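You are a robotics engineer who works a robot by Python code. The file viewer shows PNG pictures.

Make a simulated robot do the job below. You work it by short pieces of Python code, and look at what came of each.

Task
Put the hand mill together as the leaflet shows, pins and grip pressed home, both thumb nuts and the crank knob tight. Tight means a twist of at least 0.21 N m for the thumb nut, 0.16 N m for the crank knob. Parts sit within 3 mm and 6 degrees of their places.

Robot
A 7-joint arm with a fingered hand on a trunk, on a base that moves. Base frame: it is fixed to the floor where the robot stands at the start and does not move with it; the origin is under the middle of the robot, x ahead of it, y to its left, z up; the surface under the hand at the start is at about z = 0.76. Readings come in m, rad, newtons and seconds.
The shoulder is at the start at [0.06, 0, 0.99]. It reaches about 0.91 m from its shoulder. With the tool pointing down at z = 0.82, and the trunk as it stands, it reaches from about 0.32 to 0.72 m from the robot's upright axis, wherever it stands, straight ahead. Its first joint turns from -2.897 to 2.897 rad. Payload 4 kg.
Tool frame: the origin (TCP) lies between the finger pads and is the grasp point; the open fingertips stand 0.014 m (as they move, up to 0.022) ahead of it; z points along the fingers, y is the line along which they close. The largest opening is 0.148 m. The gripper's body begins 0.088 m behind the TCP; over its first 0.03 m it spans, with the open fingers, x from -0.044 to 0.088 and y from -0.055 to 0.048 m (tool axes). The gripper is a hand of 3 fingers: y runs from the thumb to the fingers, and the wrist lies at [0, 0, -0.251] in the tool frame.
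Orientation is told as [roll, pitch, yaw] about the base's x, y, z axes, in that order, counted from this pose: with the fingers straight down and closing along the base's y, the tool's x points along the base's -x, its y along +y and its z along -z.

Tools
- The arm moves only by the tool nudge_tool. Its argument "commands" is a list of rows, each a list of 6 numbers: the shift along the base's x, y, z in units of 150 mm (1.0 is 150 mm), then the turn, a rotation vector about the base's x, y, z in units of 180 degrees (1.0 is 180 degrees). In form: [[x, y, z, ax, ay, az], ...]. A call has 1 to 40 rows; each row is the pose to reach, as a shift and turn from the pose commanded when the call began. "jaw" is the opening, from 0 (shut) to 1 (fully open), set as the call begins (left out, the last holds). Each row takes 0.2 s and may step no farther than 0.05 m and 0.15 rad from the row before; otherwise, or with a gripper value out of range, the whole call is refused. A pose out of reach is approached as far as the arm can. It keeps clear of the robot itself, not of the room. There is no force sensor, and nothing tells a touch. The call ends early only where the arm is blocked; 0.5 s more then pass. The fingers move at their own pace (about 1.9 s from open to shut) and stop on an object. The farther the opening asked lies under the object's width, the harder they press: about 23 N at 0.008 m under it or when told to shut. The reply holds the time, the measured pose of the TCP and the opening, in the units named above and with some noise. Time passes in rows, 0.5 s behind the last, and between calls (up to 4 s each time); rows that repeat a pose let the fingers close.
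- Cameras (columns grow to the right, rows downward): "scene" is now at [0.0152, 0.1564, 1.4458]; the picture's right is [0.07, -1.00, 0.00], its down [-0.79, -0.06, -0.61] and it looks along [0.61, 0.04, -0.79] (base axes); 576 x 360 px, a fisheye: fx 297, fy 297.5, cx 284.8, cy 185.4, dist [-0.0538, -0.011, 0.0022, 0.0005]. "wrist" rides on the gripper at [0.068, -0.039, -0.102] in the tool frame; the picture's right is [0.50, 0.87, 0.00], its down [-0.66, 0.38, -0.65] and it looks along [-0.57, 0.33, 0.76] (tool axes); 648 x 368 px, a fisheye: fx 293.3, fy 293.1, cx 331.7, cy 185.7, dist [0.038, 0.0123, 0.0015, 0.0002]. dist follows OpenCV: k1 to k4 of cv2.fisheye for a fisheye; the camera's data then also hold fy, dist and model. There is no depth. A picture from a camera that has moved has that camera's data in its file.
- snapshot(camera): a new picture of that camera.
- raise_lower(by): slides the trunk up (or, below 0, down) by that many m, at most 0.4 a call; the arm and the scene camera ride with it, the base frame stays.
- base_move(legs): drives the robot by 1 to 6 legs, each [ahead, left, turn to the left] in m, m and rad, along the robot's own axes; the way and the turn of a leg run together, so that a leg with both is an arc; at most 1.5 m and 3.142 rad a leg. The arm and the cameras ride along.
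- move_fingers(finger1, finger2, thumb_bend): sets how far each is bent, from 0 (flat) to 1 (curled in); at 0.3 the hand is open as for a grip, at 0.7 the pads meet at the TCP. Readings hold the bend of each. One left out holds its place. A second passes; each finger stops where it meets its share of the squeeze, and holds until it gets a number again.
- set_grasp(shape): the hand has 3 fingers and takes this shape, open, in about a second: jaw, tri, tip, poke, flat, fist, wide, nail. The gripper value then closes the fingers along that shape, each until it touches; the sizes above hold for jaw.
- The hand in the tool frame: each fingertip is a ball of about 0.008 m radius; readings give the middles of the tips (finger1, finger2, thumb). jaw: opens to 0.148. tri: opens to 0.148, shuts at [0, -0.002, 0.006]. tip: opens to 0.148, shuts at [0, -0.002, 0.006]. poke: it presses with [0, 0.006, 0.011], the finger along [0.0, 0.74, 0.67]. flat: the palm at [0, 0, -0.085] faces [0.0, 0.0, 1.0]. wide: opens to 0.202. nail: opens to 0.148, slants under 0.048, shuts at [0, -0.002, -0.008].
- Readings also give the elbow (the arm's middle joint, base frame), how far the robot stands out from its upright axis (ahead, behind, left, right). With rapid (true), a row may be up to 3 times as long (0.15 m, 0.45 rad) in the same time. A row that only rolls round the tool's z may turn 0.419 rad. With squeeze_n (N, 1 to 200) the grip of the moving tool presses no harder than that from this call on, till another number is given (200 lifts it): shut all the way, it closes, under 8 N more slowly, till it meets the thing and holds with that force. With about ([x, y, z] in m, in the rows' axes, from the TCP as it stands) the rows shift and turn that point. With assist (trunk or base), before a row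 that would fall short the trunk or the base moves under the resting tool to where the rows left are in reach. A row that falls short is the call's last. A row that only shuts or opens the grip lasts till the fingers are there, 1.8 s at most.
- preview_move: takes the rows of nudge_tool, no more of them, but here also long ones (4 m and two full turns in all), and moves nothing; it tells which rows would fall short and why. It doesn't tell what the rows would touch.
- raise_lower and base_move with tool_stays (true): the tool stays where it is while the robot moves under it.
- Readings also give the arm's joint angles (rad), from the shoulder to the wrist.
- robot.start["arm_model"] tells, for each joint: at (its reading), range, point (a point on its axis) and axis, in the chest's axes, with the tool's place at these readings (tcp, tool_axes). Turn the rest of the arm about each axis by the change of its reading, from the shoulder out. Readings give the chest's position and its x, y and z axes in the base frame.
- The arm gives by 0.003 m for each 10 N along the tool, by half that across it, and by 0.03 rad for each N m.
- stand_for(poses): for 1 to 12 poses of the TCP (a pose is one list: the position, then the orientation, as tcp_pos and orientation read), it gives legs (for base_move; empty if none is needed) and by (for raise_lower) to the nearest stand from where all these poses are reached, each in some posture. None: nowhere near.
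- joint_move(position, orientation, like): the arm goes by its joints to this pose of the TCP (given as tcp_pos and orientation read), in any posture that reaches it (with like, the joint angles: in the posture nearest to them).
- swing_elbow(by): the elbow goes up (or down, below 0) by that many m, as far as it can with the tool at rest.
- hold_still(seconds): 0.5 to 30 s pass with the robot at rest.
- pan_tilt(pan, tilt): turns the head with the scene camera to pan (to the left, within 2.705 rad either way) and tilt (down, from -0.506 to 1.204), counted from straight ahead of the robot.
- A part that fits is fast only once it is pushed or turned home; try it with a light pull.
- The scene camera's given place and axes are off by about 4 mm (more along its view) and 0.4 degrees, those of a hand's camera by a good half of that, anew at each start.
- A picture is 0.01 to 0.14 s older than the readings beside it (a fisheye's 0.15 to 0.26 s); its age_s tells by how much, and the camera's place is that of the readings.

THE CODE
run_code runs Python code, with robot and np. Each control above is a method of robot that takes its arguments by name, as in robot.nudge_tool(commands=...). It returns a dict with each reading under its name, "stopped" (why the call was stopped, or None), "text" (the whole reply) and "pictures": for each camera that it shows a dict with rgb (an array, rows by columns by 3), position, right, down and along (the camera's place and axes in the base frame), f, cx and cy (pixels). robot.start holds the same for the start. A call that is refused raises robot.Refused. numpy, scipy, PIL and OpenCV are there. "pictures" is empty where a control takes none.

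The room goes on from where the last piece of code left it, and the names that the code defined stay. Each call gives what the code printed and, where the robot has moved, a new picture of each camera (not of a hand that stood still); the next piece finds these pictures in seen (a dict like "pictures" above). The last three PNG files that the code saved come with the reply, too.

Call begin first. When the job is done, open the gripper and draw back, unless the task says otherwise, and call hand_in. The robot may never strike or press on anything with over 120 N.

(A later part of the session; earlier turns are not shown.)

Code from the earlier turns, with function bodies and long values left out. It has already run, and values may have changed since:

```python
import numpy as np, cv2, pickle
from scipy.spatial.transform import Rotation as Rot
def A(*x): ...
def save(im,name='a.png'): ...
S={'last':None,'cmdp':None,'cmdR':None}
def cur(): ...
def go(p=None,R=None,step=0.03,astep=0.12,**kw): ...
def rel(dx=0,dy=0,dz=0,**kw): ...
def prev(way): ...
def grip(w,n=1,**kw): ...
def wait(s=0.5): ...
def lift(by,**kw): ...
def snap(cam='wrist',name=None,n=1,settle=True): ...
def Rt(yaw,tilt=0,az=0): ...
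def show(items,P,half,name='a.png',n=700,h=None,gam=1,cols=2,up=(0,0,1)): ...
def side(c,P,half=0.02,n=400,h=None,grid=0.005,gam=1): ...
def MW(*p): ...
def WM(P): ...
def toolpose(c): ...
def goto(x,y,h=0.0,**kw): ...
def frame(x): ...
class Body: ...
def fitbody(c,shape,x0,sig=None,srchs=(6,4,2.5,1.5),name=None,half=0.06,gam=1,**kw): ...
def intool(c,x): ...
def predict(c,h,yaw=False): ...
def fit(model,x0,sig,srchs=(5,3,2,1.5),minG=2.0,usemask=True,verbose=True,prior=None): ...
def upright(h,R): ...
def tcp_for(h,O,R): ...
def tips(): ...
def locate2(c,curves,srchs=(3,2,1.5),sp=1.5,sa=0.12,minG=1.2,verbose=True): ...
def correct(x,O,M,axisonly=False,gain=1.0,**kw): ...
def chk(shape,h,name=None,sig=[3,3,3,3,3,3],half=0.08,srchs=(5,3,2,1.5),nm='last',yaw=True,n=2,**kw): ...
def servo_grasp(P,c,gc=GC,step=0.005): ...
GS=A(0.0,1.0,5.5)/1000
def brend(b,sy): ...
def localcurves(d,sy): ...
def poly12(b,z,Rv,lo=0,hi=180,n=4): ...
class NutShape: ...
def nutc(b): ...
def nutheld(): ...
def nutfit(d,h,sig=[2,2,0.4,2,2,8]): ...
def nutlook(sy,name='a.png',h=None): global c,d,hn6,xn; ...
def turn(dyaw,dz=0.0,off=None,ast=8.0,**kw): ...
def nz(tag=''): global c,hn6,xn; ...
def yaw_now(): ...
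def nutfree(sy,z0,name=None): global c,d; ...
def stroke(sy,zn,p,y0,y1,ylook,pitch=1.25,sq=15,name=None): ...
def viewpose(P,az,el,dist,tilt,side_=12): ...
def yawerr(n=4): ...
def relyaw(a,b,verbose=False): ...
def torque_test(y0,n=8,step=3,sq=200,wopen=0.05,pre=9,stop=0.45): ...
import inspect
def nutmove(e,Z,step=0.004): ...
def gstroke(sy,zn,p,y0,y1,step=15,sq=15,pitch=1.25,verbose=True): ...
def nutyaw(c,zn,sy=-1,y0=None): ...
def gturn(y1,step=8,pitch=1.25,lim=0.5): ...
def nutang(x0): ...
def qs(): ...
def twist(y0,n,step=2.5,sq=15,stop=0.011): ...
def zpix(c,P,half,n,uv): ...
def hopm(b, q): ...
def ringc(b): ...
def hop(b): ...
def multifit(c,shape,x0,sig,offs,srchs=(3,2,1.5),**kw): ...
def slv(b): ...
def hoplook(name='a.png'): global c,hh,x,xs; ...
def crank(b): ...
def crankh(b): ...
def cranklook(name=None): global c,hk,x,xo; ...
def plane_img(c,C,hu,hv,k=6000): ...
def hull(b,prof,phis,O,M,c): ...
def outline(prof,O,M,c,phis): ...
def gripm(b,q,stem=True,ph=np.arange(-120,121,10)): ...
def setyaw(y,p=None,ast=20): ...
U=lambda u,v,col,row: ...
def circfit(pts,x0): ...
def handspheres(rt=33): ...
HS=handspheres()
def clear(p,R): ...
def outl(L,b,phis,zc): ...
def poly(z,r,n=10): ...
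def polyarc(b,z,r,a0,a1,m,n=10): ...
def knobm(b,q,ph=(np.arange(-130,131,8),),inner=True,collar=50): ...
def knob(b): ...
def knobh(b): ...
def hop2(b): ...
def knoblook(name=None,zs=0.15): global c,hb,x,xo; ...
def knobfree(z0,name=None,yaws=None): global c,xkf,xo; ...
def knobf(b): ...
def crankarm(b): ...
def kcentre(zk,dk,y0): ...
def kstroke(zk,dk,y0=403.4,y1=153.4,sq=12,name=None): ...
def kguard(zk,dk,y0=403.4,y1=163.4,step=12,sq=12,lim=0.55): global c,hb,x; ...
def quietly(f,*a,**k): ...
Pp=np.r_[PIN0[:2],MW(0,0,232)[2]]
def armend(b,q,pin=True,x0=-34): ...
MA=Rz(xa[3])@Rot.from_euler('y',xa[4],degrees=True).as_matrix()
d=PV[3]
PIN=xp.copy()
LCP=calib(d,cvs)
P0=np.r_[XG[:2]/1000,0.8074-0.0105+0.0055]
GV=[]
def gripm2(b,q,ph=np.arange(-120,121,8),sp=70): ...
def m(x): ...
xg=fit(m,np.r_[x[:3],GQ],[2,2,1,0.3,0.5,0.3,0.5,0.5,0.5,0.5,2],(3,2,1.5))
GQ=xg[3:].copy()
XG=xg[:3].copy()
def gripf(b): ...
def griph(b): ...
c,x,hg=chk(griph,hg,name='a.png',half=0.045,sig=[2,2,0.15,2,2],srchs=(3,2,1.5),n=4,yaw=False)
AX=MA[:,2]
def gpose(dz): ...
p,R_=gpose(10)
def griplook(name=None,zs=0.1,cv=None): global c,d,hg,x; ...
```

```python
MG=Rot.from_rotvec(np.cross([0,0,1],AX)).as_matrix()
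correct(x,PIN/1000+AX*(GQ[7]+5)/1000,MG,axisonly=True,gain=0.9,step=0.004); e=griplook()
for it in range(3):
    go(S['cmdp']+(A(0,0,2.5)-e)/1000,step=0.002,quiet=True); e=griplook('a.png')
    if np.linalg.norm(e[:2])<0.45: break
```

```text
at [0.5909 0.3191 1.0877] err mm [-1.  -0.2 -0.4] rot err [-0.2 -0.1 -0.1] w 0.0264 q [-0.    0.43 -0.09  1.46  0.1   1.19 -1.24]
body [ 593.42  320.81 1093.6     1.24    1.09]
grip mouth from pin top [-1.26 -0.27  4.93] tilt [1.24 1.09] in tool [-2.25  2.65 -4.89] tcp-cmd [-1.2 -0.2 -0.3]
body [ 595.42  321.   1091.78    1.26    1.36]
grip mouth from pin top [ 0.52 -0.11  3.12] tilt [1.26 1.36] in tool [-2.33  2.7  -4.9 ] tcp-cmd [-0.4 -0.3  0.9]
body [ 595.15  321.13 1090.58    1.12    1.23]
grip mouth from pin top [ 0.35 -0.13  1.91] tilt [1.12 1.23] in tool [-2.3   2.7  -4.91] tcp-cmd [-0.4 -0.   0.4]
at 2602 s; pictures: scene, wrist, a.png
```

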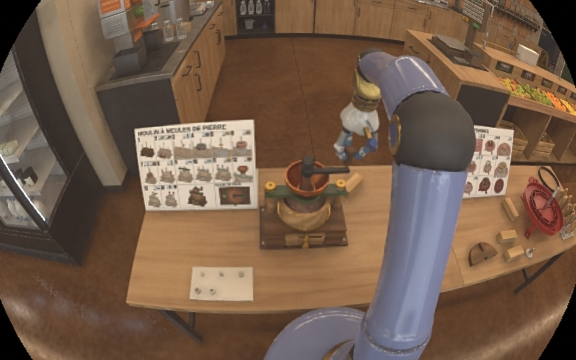

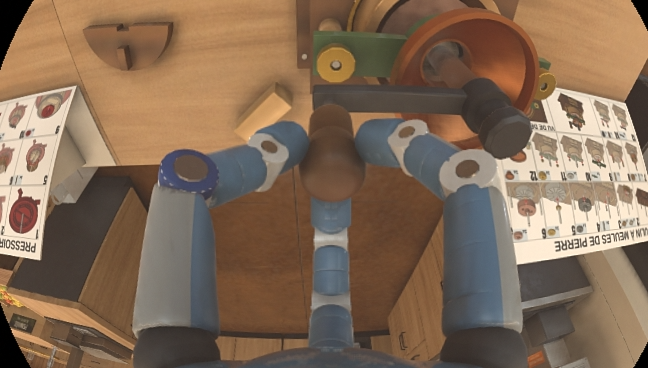

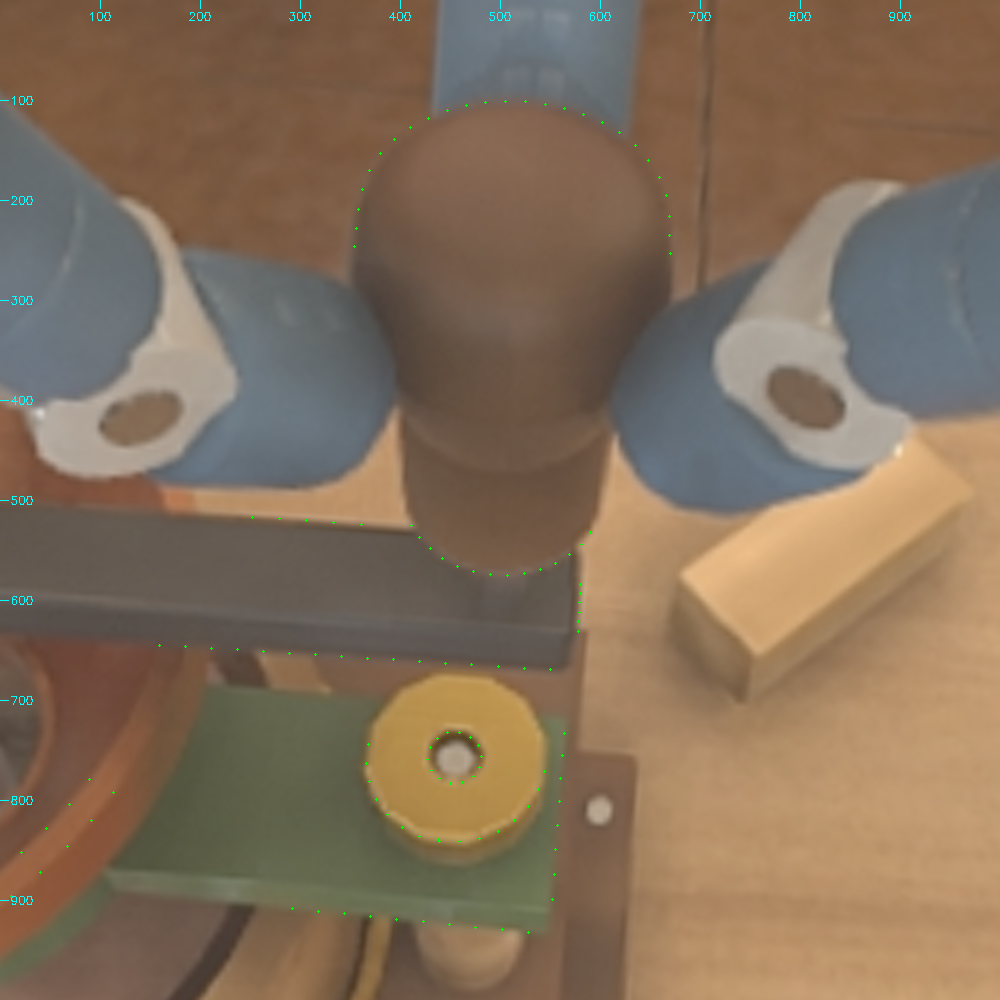

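```python
LST=[k for i,k in enumerate(LCP) if i not in (7,8,9)]; LAR=[LCP[i] for i in (7,8,9)]
def armshift(d,z0=0):
    x=fit(lambda x:[(d,[k+A(x[0],x[1],x[2])/1000 for k in (LAR[0][5:],LAR[2])])],A(0,0,z0),[0.05,1,4],(3,2,1.5),verbose=False); return x
za=0
for k in range(6):
    go(S['cmdp']+(A(-0.3*e[0],-0.3*e[1],0)-2.5*AX)/1000,step=0.0013,quiet=True); z0=e[2]; e=griplook('a.png',cv=LST); sa=armshift(d,za); za=sa[2]; print('   arm shift',np.round(sa,2))
    if S['last']['tcp_pos'][2]-S['cmdp'][2]>0.0025 or za<-1.2: print('resists'); break
```

```text
body [ 595.39  321.29 1088.35    1.24    1.36]
grip mouth from pin top [ 0.49  0.08 -0.32] tilt [1.24 1.36] in tool [-2.31  2.66 -4.92] tcp-cmd [ 0.6 -0.9  0.8]
   arm shift [-0.    0.25 -0.19]
body [ 594.42  321.31 1085.1     1.16    1.19]
grip mouth from pin top [-0.33 -0.06 -3.57] tilt [1.16 1.19] in tool [-2.32  2.54 -4.95] tcp-cmd [0.5 0.5 0.2]
   arm shift [-0.    0.37 -0.32]
body [ 594.63  321.43 1082.9     0.95    1.2 ]
grip mouth from pin top [-0.13 -0.16 -5.77] tilt [0.95 1.2 ] in tool [-2.25  2.66 -4.95] tcp-cmd [-0.4  0.5 -0.4]
   arm shift [-0.    0.29 -0.29]
body [ 594.9   321.53 1080.26    1.02    1.21]
grip mouth from pin top [ 0.15 -0.07 -8.41] tilt [1.02 1.21] in tool [-2.22  2.65 -4.96] tcp-cmd [ 1.  -0.5 -0. ]
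   arm shift [0.   0.27 0.01]
body [ 594.91  321.45 1078.29    1.13    1.11]
grip mouth from pin top [  0.24  -0.11 -10.38] tilt [1.13 1.11] in tool [-2.25  2.51 -4.98] tcp-cmd [0.4 0.5 0.3]
   arm shift [0.   0.19 0.22]
body [ 593.99  321.59 1075.74    1.04    1.07]
grip mouth from pin top [ -0.64  -0.11 -12.94] tilt [1.04 1.07] in tool [-2.22  2.51 -4.99] tcp-cmd [ 0.3 -0.2  0.6]
   arm shift [-0.    0.09 -0.29]
at 2609 s; pictures: scene, wrist, a.png
```

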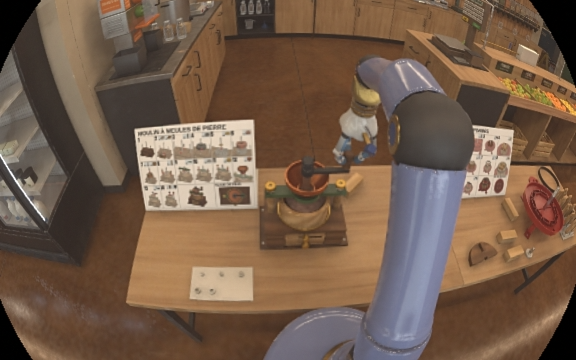

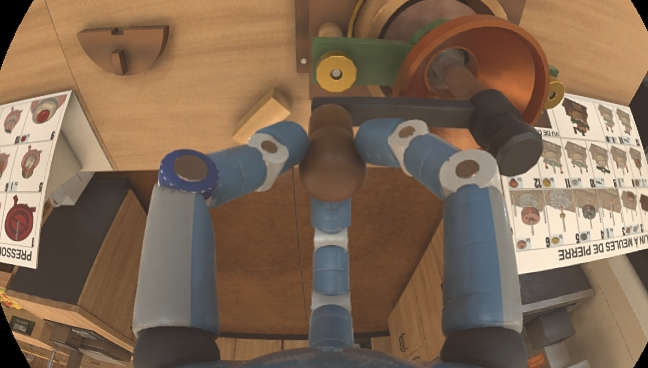

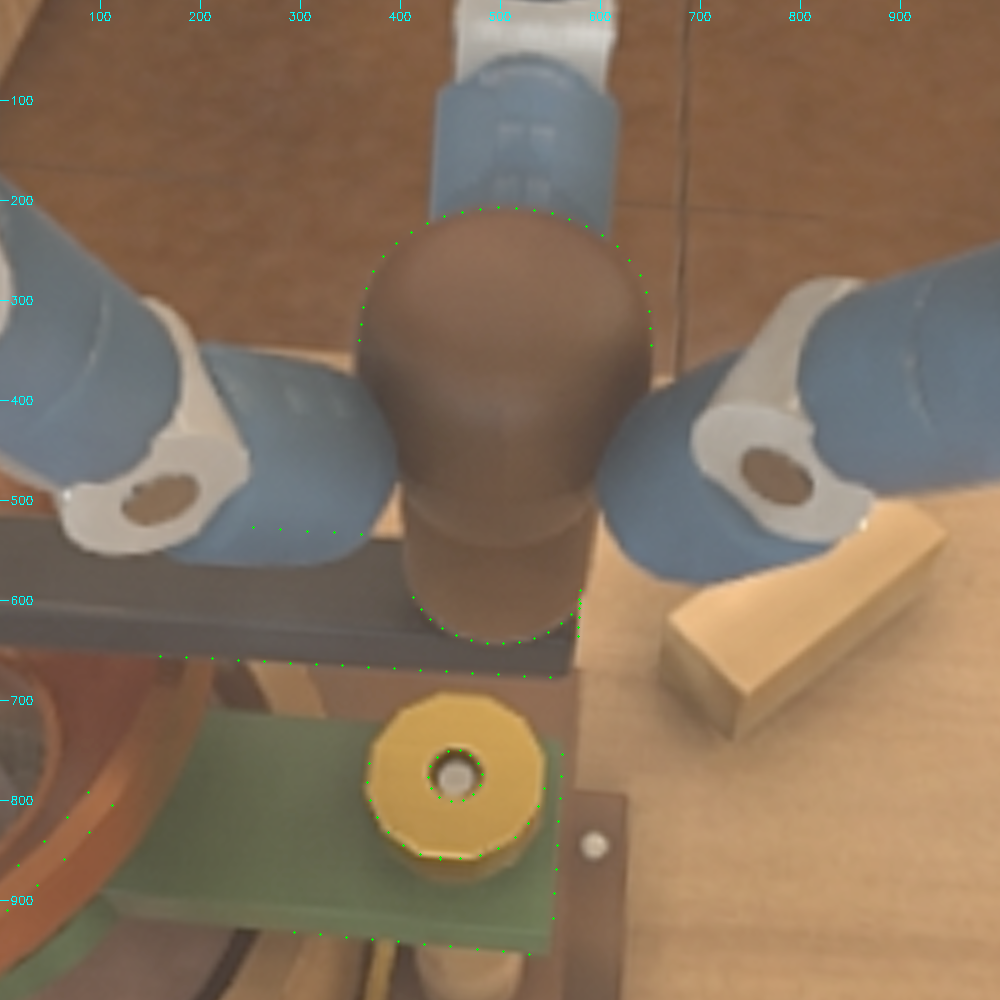

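```python
for k in range(6):
    go(S['cmdp']+(-2.0*AX)/1000,step=0.001,quiet=True); z0=e[2]; e=griplook('a.png',cv=LST,zs=0.3); sa=armshift(d,za); za=sa[2]; print('   arm shift',np.round(sa,2),'depth',round(e[2]-za,2))
    if S['last']['tcp_pos'][2]-S['cmdp'][2]>0.003 or za<-2.5: print('resists'); break
```

```text
body [ 594.09  321.59 1073.47    1.08    0.96]
grip mouth from pin top [ -0.44  -0.13 -15.21] tilt [1.08 0.96] in tool [-2.09  2.44 -5.11] tcp-cmd [-0.9 -0.7 -1.1]
   arm shift [ 0.    0.11 -0.11] depth -15.1
body [ 594.04  321.4  1072.26    1.29    0.81]
grip mouth from pin top [ -0.36  -0.17 -16.41] tilt [1.29 0.81] in tool [-2.    2.15 -5.17] tcp-cmd [ 0.6 -0.2  0.6]
   arm shift [-0.    0.14 -0.22] depth -16.19
body [ 593.78  322.36 1069.55    0.8     0.79]
grip mouth from pin top [ -0.59   0.31 -19.14] tilt [0.8  0.79] in tool [-1.97  2.14 -5.21] tcp-cmd [ 0.1  0.1 -0.8]
   arm shift [-0.    0.41 -0.67] depth -18.47
body [ 594.6   321.38 1068.98    1.43    2.23]
grip mouth from pin top [ -0.99  -0.16 -19.66] tilt [1.43 2.23] in tool [-2.73  2.35 -5.28] tcp-cmd [-0.8  0.5  1.5]
   arm shift [-0.   -0.36 -1.24] depth -18.42
body [ 594.78  321.29 1068.75    1.51    2.48]
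grip mouth from pin top [ -1.02  -0.19 -19.88] tilt [1.51 2.48] in tool [-2.93  2.45 -5.32] tcp-cmd [-0.8  0.3  3.1]
   arm shift [-0.    0.15 -1.59] depth -18.3
resists
at 2614 s; pictures: scene, wrist, a.png
```

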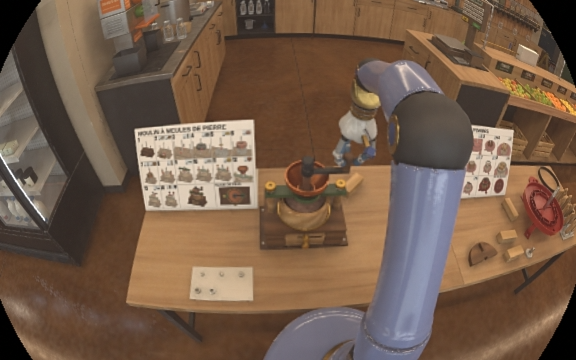

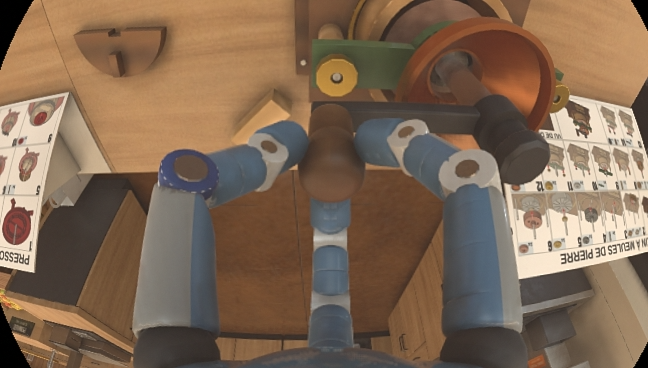

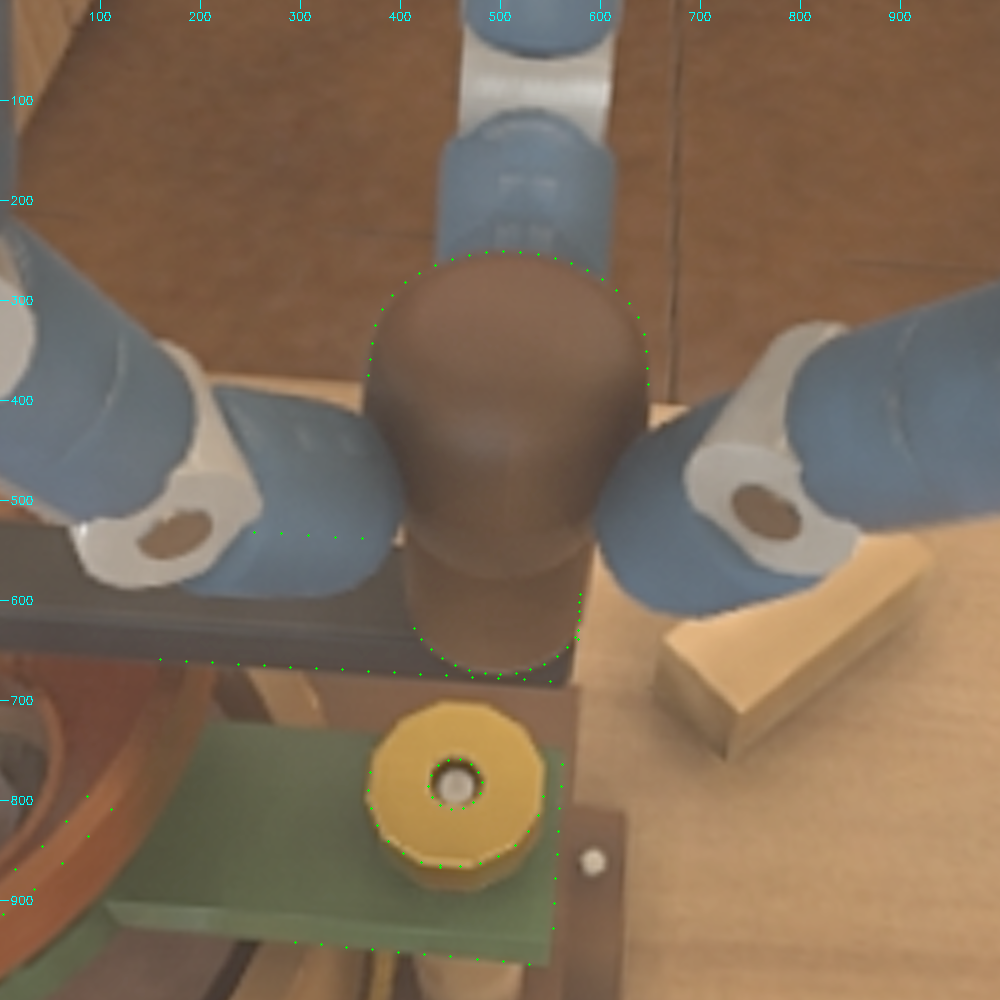

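```python
go(S['cmdp']+0.004*AX,step=0.002,quiet=True)
grip(0.036); grip(0.05); wait(0.5)
e=griplook('b.png',cv=LST,zs=1.0)
rel(0,0,0.04,step=0.01)
grip(0.05)
Pg=MW(0,-80,170)
p,R_=viewpose(Pg,200,0,0.23,40,-8); print(p,WM(p),[WM(p+R_@A(*t)) for t in S['last']['fingertips']])
HSW=HS[:,:3]@R_.T/1000+p; Wm=np.array([WM(q) for q in HSW]); print('hand X max',(Wm[:,0]+HS[:,3]).max(),'Z min',(Wm[:,2]-HS[:,3]).min())
prev([(A(0.45,0.30,1.11),Rt(335.5)),(p+A(-0.03,0,0.04),R_),(p,R_)])
```

```text
at [0.5922 0.3192 1.0634] err mm [-0.1 -1.2 -0.6] rot err [-0.2 -0.1  0. ] w 0.0341 q [-0.    0.45 -0.08  1.5   0.1   1.12 -1.25]
at [0.5922 0.3192 1.0634] err mm [-0.1 -1.2 -0.6] rot err [-0.2 -0.1  0. ] w 0.0485 q [-0.    0.45 -0.08  1.5   0.1   1.12 -1.25]
body [ 595.09  321.38 1069.13    1.36    2.78]
grip mouth from pin top [ -0.96  -0.21 -19.49] tilt [1.36 2.78] in tool [-3.09  2.64 -4.89] tcp-cmd [-0.1 -1.2 -0.6]
at [0.5918 0.3214 1.1046] err mm [-0.5  1.   0.6] rot err [-0.2 -0.1  0. ] w 0.0494 q [ 0.    0.43 -0.08  1.42  0.09  1.24 -1.23]
at [0.5918 0.3214 1.1044] err mm [-0.5  1.   0.4] rot err [-0.2 -0.1  0. ] w 0.0494 q [ 0.    0.43 -0.08  1.42  0.09  1.24 -1.23]
[0.4953 0.294  0.9965] [ -96.1786 -127.147   142.2514] [array([-110.0679,  -99.7533,  127.1159]), array([ -67.6949, -122.5095,  158.6327]), array([-101.1571, -156.9284,  127.4654])]
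hand X max -58.370570433418195 Z min 118.04915011960638
every row is in reach
fingertips at the last pose, as now bent (base frame): [[0.48, 0.321, 0.981], [0.523, 0.301, 1.013], [0.492, 0.264, 0.981]]
at 2619 s; pictures: scene, wrist, b.png
```

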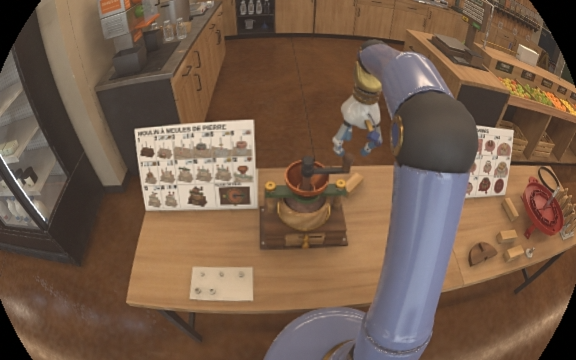

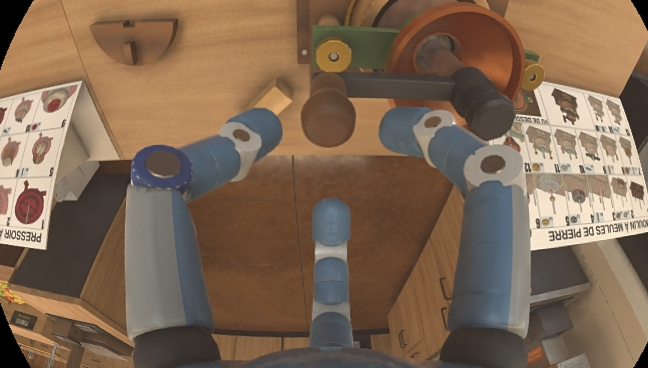

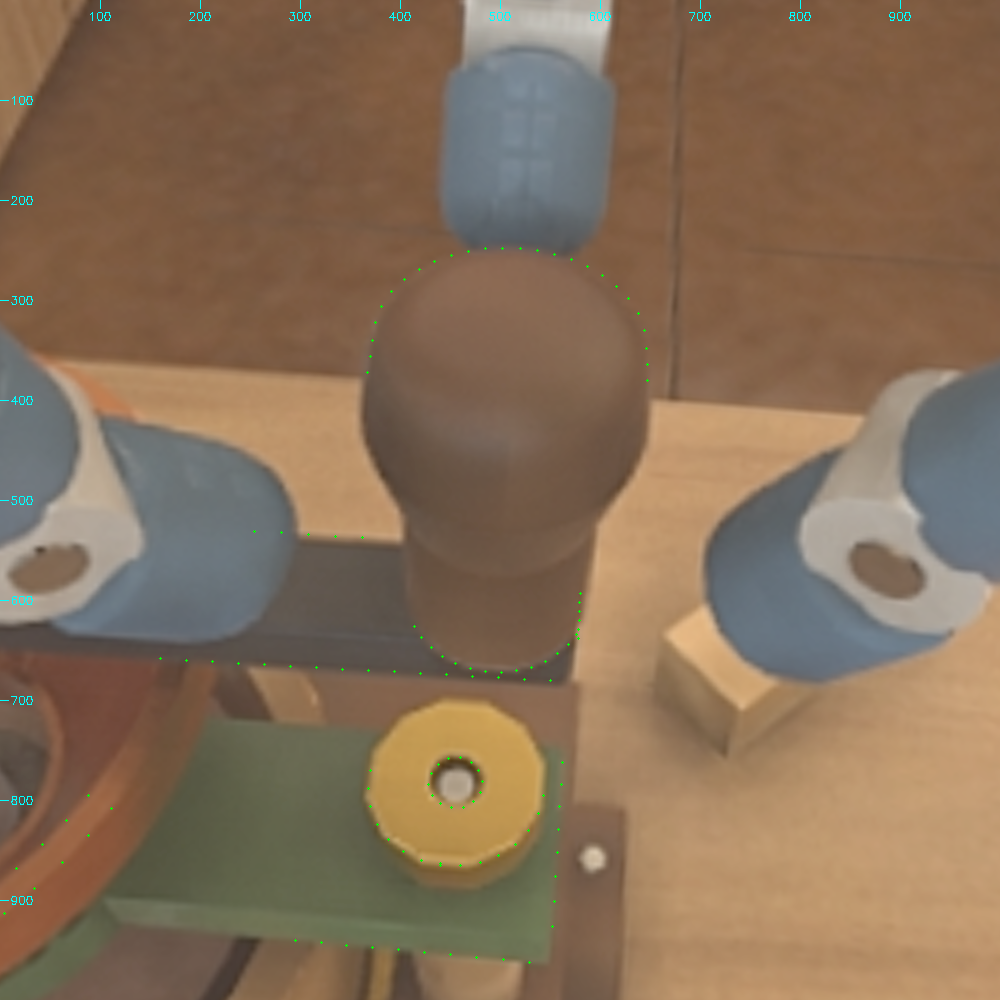

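```python
def sideview(name='a.png',back=True):
    global SVW
    p,R_=viewpose(MW(0,-80,165),196,0,0.22,40,-8)
    go(A(0.47,0.30,1.11),step=0.03); go(p+A(-0.03,0,0.04),R_); go(p,R_,step=0.015)
    SVW=snap('wrist',None,n=5); print('camera',WM(SVW['position']))
    save(np.hstack([np.array(side(SVW,MW(3,-105,183),half=0.036,n=740,grid=0.005,gam=0.7)),np.array(side(SVW,MW(0,0,178),half=0.036,n=740,grid=0.005,gam=0.7))]),name)
    if back: go(p+A(-0.03,0,0.04),R_); go(A(0.47,0.30,1.11),Rt(335.5))
    return SVW
sv_a=sideview(back=False)
```

```text
at [0.4694 0.2999 1.1087] err mm [-0.6 -0.1 -1.3] rot err [-0.2 -0.2 -0. ] w 0.0494 q [ 0.04  0.07 -0.1   1.89  0.07  1.12 -1.3 ]
at [0.4704 0.3026 1.031 ] err mm [-1.1 -0.8 -0.5] rot err [ 0.1 -0.  -0.2] w 0.0495 q [-0.5  -0.13 -0.69  2.56  1.46  0.14 -2.8 ]
at [0.501  0.3019 0.9915] err mm [-0.5 -1.5 -0. ] rot err [ 0.1 -0.  -0.1] w 0.0495 q [-1.7  -0.39 -1.78  2.51  0.79 -0.2  -2.25]
camera [-216.6047 -128.586   162.9892]
at 2625 s; pictures: scene, wrist, a.png
```

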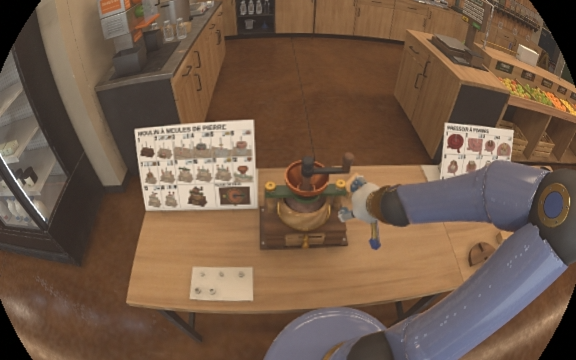

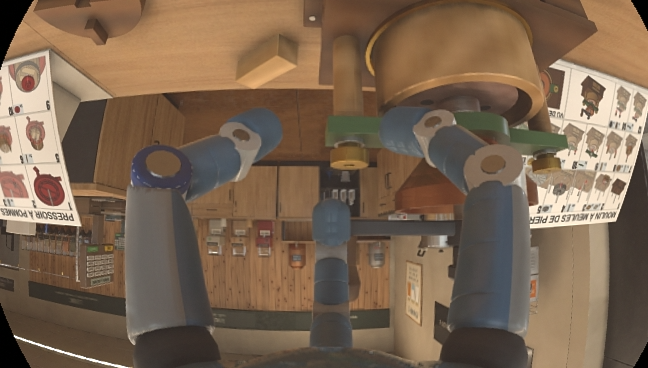

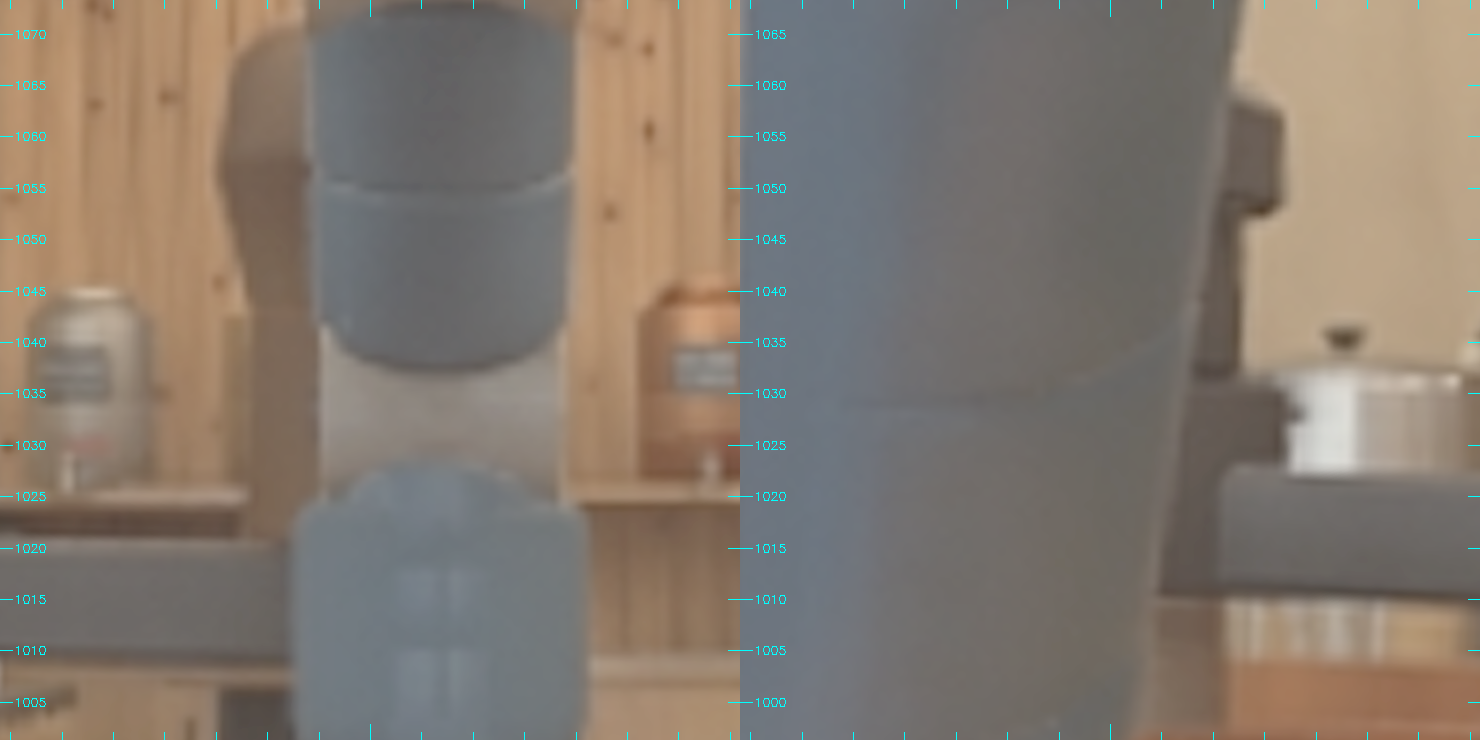

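```python
print(S['last']['elbow'],S['last']['stands out'])
goto(-0.09,0.33,tool_stays=True)
print(S['last']['elbow'],S['last']['joint angles'])
p,R_=viewpose(MW(0,-80,166),196,0,0.22,40,11)
HSW=HS[:,:3]@R_.T/1000+p; Wm=np.array([WM(q) for q in HSW]); print('hand X max',(Wm[:,0]+HS[:,3]).max(),'Z min',(Wm[:,2]-HS[:,3]).min(),'least r',(np.hypot(Wm[:,0],Wm[:,1])-HS[:,3]).min())
prev([(p,R_)])
```

```text
[0.1343, 0.2073, 1.4232] [0.522, 0.323, 0.329, 0.327]
t 2628.1 tcp [0.4994, 0.3033, 0.9911] rpy [ 22.9 -33.9 -29.1] w 0.0495 bend [0.56, 0.57, 0.57] q [-2.48 -0.41 -2.52  2.14  1.05 -0.04 -2.42] stop None
[-0.0919, 0.3278, -0.003]
[0.1102, 0.2459, 1.4143] [-2.478, -0.41, -2.524, 2.143, 1.051, -0.04, -2.416]
hand X max -63.75782781991619 Z min 114.04915011960638 least r 89.43116222446403
every row is in reach
fingertips at the last pose, as now bent (base frame): [[0.468, 0.366, 0.978], [0.515, 0.358, 1.01], [0.494, 0.314, 0.978]]
at 2629 s; pictures: scene, wrist
```

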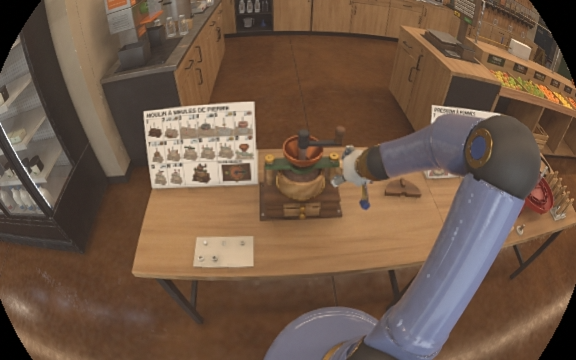

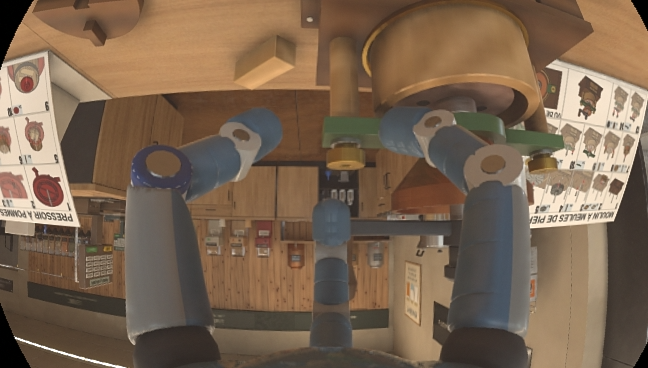

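```python
go(p,R_,step=0.012,astep=0.05)
sv_a=snap('wrist',None,n=5); print('camera',WM(sv_a['position']))
save(np.hstack([np.array(side(sv_a,MW(3,-105,183),half=0.036,n=740,grid=0.005,gam=0.7)),np.array(side(sv_a,MW(0,0,178),half=0.036,n=740,grid=0.005,gam=0.7))]),'a.png')
```

```text
at [0.4897 0.344  0.993 ] err mm [0.6 1.  0.5] rot err [-0.   0.  -0.1] w 0.0495 q [-2.34 -0.46 -2.38  2.12  0.72  0.14 -2.4 ]
camera [-215.9624 -126.8602  164.8063]
at 2631 s; pictures: scene, wrist, a.png
```

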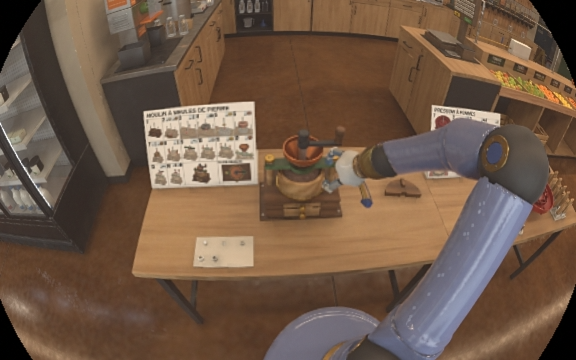

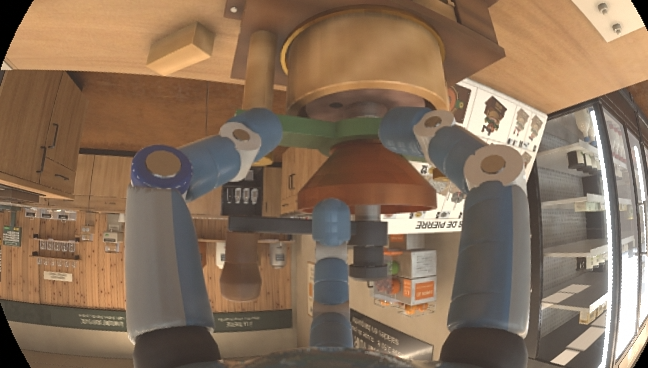

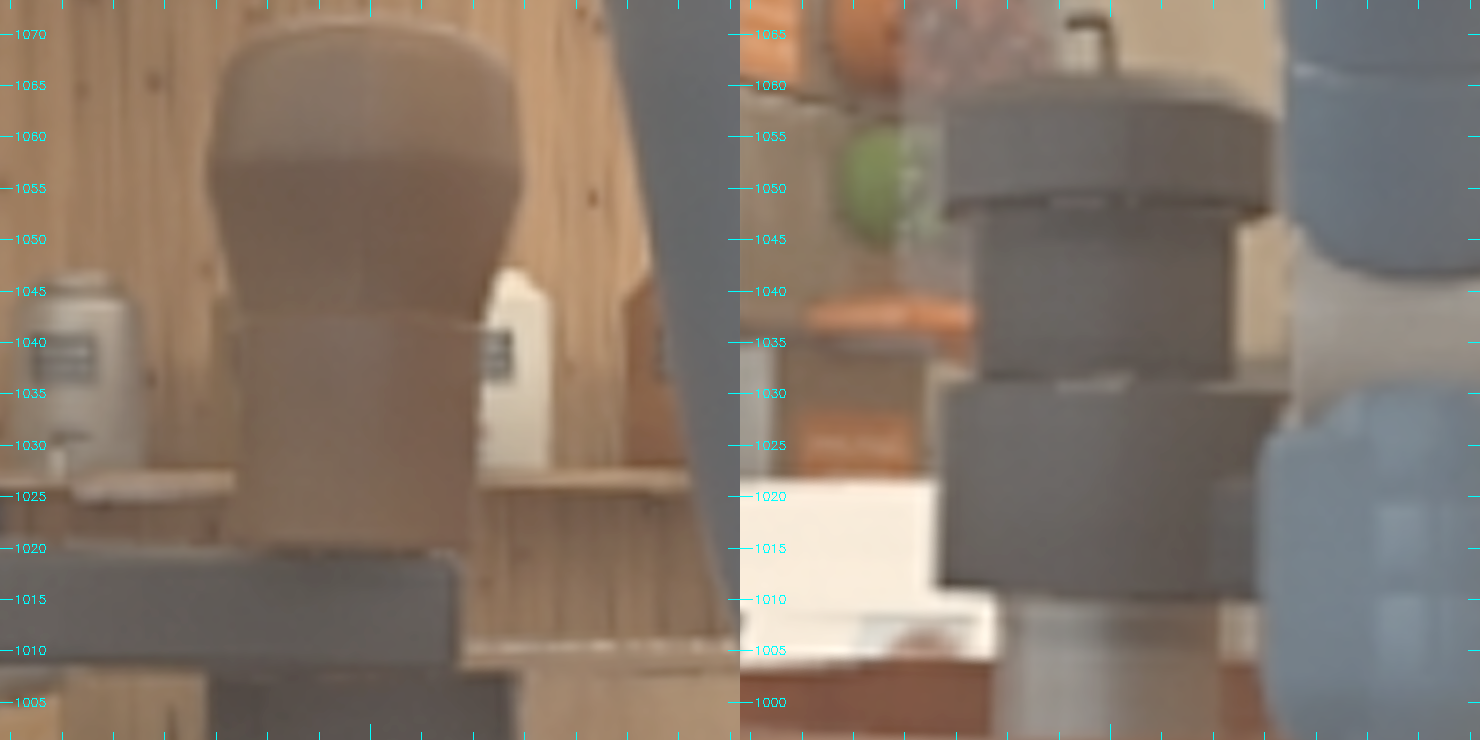

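```python
go(p+A(-0.05,0,0.05),R_,step=0.02)
go(A(0.38,0.33,1.22),Rt(335.5),step=0.03)
print(S['last']['joint angles'],S['last']['elbow'])
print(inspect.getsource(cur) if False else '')
r=S['last']
print(r['tcp_pos'],r['orientation'])
try:
    r=robot.joint_move(position=list(r['tcp_pos']),orientation=list(r['orientation']),like=[0.0,0.15,0.0,1.55,0.0,1.45,-1.15])
    print(r['text'])
except Exception as ex: print('refused',ex)
```

```text
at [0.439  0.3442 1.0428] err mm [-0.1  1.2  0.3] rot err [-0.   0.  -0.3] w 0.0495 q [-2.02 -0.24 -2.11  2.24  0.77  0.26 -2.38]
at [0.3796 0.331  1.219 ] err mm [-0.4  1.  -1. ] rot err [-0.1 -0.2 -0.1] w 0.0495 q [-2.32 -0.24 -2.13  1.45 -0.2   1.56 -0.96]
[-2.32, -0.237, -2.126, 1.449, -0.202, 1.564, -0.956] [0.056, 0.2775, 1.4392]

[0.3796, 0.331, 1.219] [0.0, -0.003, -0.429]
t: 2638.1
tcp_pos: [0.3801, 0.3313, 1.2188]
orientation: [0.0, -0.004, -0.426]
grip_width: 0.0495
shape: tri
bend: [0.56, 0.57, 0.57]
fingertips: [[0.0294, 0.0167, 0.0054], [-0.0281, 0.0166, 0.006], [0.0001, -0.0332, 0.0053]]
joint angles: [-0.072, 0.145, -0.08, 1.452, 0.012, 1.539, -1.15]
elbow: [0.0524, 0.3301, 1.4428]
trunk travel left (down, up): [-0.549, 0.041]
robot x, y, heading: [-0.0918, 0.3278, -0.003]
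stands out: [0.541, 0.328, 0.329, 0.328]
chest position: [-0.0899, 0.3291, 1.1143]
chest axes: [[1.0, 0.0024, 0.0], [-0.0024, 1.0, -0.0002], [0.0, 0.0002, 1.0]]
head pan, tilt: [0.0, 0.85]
at 2638 s; pictures: scene, wrist
```

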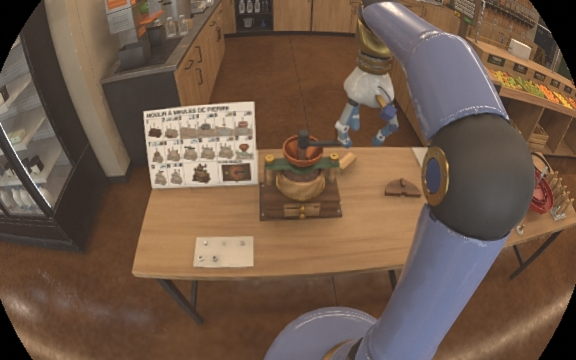

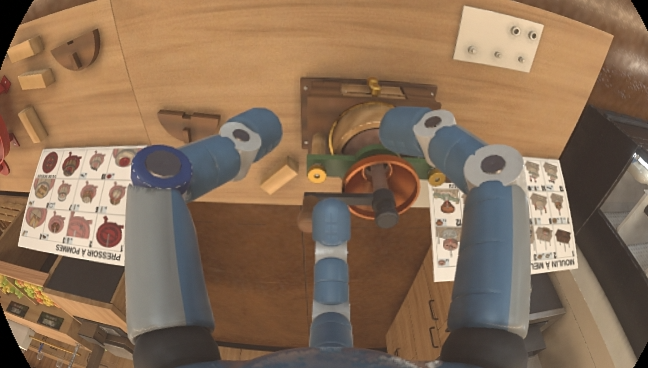

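```python
S['last']=r
goto(0.02,0.333)
GT=A(595.1,321.4,1069.1)/1000
go(GT+A(0,0,0.06),Rt(335.5)); go(GT+A(0,0,0.022),step=0.01)
def gripfree(x0,name=None):
    global c,d
    c=snap('wrist','gf',n=4); d=locate2(c,lambda d:LST,srchs=(3,2,1.5),sp=1.2,sa=0.08,verbose=False)
    x=fitbody(d,griph,x0,[2,2,0.7,1.5,1.5],(3,2,1.5),verbose=False,usemask=False)
    O,M=frame(x); print('grip top',np.round(WM(O),2),'foot',np.round(WM(O+M@A(0,0,-GQ[7]/1000)),2),'tilt',np.round(x[3:5],2),'tcp',np.round(WM(toolpose(d)[0]),2))
    if name: show([(d,griph(Body(d,*frame(x)))+list(LCP))],PIN/1000,0.06,name,900,gam=0.8)
    return x
xgf=gripfree(A(595.1,321.4,1069.1,1.4,2.7),'a.png')
grip(0.0,n=3,squeeze_n=200); wait(0.5); tips(); print(S['last']['fingertips'])
```

```text
t 2639.7 tcp [0.4902, 0.3358, 1.2185] rpy [  0.   -0.2 -24.4] w 0.0495 bend [0.56, 0.57, 0.57] q [-0.07  0.14 -0.08  1.45  0.01  1.54 -1.15] stop None
[0.0197, 0.3311, 0.004]
at [0.5963 0.3208 1.1294] err mm [ 1.2 -0.6  0.3] rot err [-0.2 -0.1  0.1] w 0.0495 q [-0.02  0.49 -0.08  1.23  0.04  1.42 -1.2 ]
at [0.5956 0.3229 1.0903] err mm [ 0.5  1.5 -0.8] rot err [-0.2 -0.1  0.1] w 0.0495 q [-0.02  0.5  -0.08  1.34  0.04  1.3  -1.2 ]
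body [ 593.6   321.63 1068.95    0.7     1.28]
grip top [   3.54 -105.43  214.67] foot [   2.5  -104.77  166.27] tilt [0.7  1.28] tcp [   4.72 -104.73  236.94]
at [0.5956 0.3227 1.0908] err mm [ 0.5  1.3 -0.3] rot err [-0.1 -0.2  0.1] w 0.0004 q [-0.02  0.5  -0.08  1.34  0.04  1.3  -1.2 ]
bend [0.71, 0.7, 0.7] r [7.1 6.4 3.8] z [5.4 5.8 5.9] w 0.0004
[[0.0059, 0.0039, 0.0054], [-0.0052, 0.0037, 0.0058], [-0.0002, -0.0038, 0.0059]]
at 2646 s; pictures: scene, wrist, a.png
```

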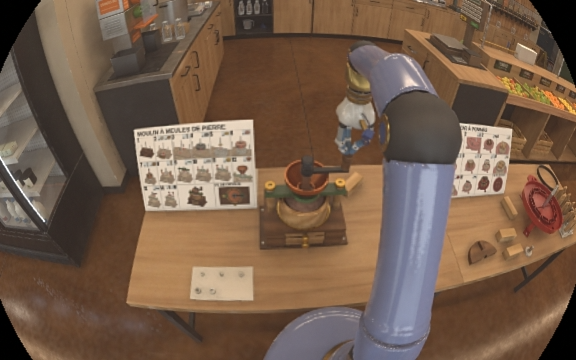

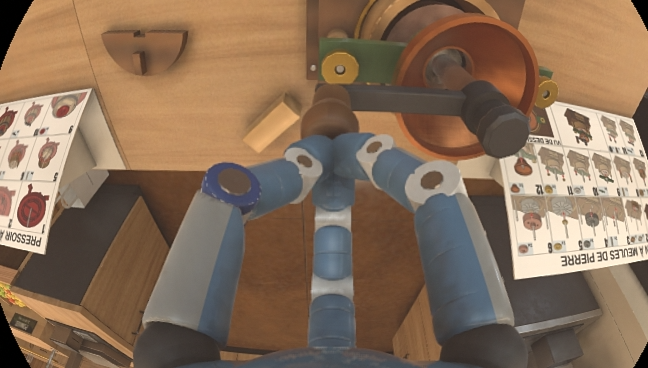

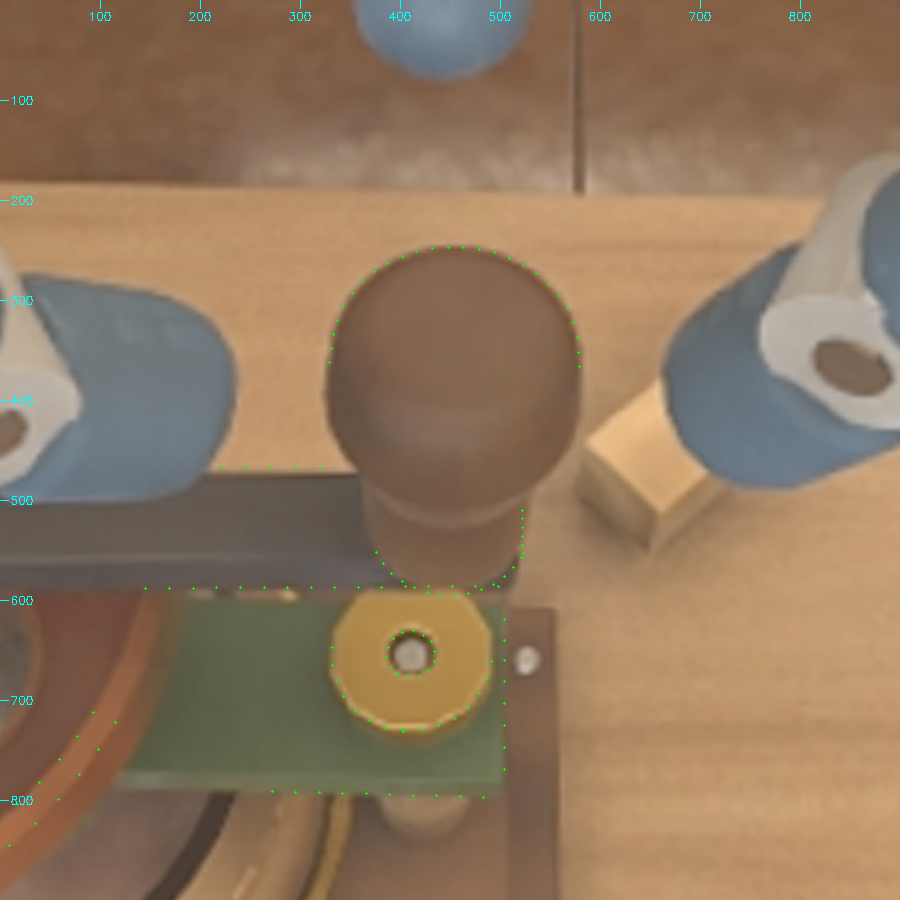

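```python
p,R_=toolpose(d); tgt=xgf[:3]/1000+A(0,0,0.002)-R_@A(-0.3e-3,1.3e-3,0.014)
go(S['cmdp']+(tgt-p),step=0.004); z_free=S['cmdp'][2]; za=0
for k in range(12):
    go(S['cmdp']-0.002*AX,step=0.001,quiet=True,tol=0.018)
    err=(np.array(S['last']['tcp_pos'])-S['cmdp'])*1000
    c=snap('wrist',None,n=2); d=locate2(c,lambda d:LST,srchs=(3,2,1.5),sp=1.2,sa=0.1,verbose=False); sa=armshift(d,za); za=sa[2]
    print('cmd %.1f'%((S['cmdp'][2]-z_free)*1000),'err',np.round(err,1),'force %.0f N'%(err[2]/0.3),'tcp',np.round(WM(toolpose(d)[0]),1),'arm',np.round(sa[1:],1),'tips z',np.round(np.array(S['last']['fingertips'])[:,2]*1000,1))
    if err[2]>10.3 or za<-7 or np.linalg.norm(err[:2])>5: break
show([(d,list(LCP))],PIN/1000,0.07,'a.png',900,gam=0.8)
```

```text
at [0.5931 0.3199 1.0864] err mm [-0.   0.3  1.6] rot err [-0.  -0.3  0.1] w 0.0004 q [-0.02  0.5  -0.08  1.36  0.04  1.28 -1.2 ]
cmd -2.0 err [-0.  -0.2  2.1] force 7 N tcp [   2.4 -106.8  231.2] arm [-0.6 -5.5] tips z [5.4 6.2 5.9]
cmd -4.0 err [ 0.1 -0.3  3.8] force 13 N tcp [   2.4 -107.   230.9] arm [-0.7 -6.9] tips z [5.4 6.2 5.9]
cmd -6.0 err [-1.3 -1.5  6.4] force 21 N tcp [   2.5 -107.1  230.4] arm [-0.  -7.4] tips z [5.4 6.2 5.9]
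at 2650 s; pictures: scene, wrist, a.png
```

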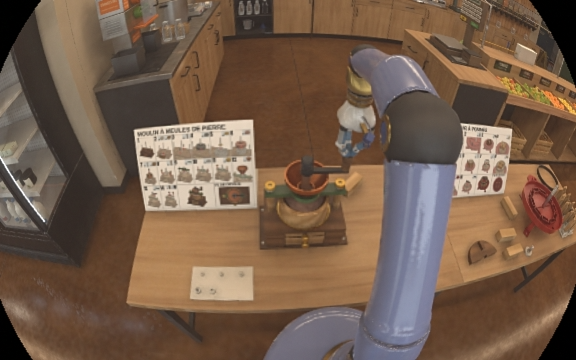

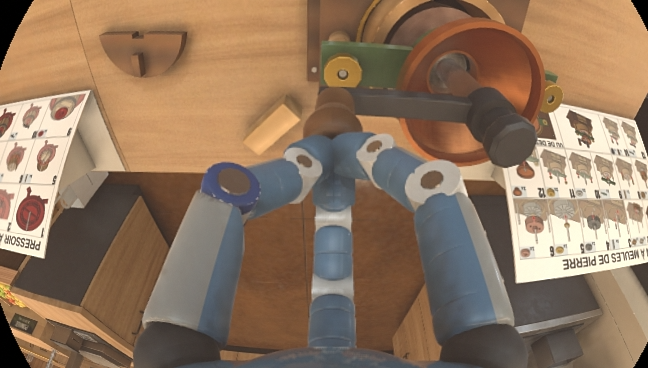

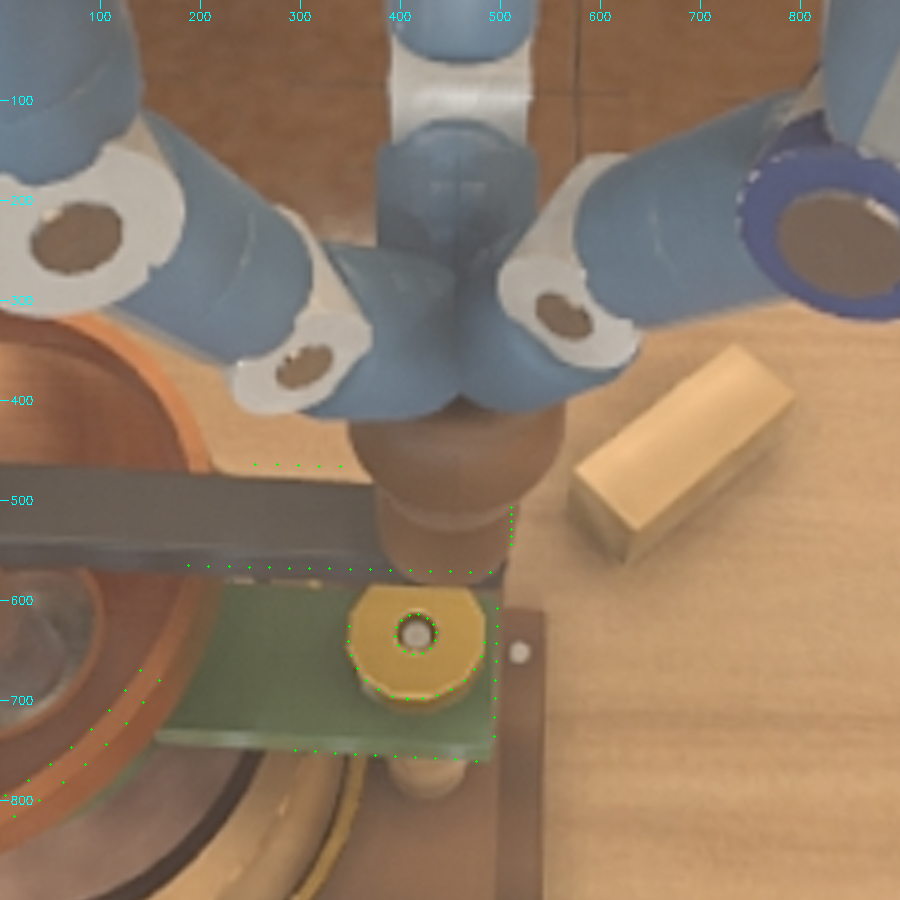

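```python
for k in range(4):
    go(S['cmdp']-0.0018*AX,step=0.001,quiet=True,tol=0.018)
    err=(np.array(S['last']['tcp_pos'])-S['cmdp'])*1000
    c=snap('wrist',None,n=2); d=locate2(c,lambda d:LST,srchs=(3,2,1.5),sp=1.2,sa=0.1,verbose=False); sa=armshift(d,za); za=sa[2]; T_=WM(toolpose(d)[0])
    print('cmd %.1f'%((S['cmdp'][2]-z_free)*1000),'err',np.round(err,1),'force %.0f N'%(err[2]/0.3),'tcp',np.round(T_,1),'arm',np.round(sa[1:],1),'tips',np.round(np.array(S['last']['fingertips']).ravel()*1000,1))
    if err[2]>11 or T_[2]<223 or np.linalg.norm(err[:2])>5: break
wait(1.0)
show([(d,list(LCP))],PIN/1000,0.07,'a.png',900,gam=0.8)
go(A(S['cmdp'][0],S['cmdp'][1],z_free+0.012),step=0.002,tol=0.018)
grip(0.05); wait(0.5)
xgf=gripfree(xgf+A(-2,0,0,0,0),'b.png')
```

```text
cmd -7.8 err [-0.3 -0.4  7.6] force 25 N tcp [   2.5 -107.4  229.9] arm [-0.2 -8.1] tips [ 5.9  3.9  5.4 -4.2  4.2  6.2 -0.2 -3.8  5.9]
cmd -9.6 err [-0.7 -0.2  8.7] force 29 N tcp [   2.2 -107.5  229.7] arm [-0.  -8.8] tips [ 5.9  3.9  5.4 -4.2  4.2  6.2 -0.2 -3.8  5.9]
cmd -11.4 err [-0.6 -0.4 10. ] force 33 N tcp [   2.4 -107.6  229.2] arm [ 0.2 -9.6] tips [ 5.9  3.9  5.4 -4.2  4.2  6.2 -0.2 -3.8  5.9]
cmd -13.2 err [ 1.  -1.9 12.2] force 41 N tcp [   3.1 -107.8  229. ] arm [ 0.1 -8.7] tips [ 5.9  3.9  5.4 -4.2  4.2  6.2 -0.2 -3.8  5.9]
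at [0.5933 0.3184 1.0958] err mm [ 0.2 -1.5 -1. ] rot err [ 0.  -0.3  0.1] w 0.0004 q [-0.02  0.49 -0.07  1.33  0.04  1.31 -1.2 ]
at [0.5933 0.3184 1.0958] err mm [ 0.2 -1.5 -1. ] rot err [ 0.  -0.3  0.1] w 0.05 q [-0.02  0.49 -0.07  1.33  0.04  1.31 -1.2 ]
body [ 592.08  320.97 1068.98    1.9     0.45]
grip top [   1.99 -106.    214.7 ] foot [   1.7  -104.38  166.31] tilt [1.9  0.45] tcp [   3.14 -107.26  242.52]
at 2661 s; pictures: scene, wrist, a.png, b.png
```

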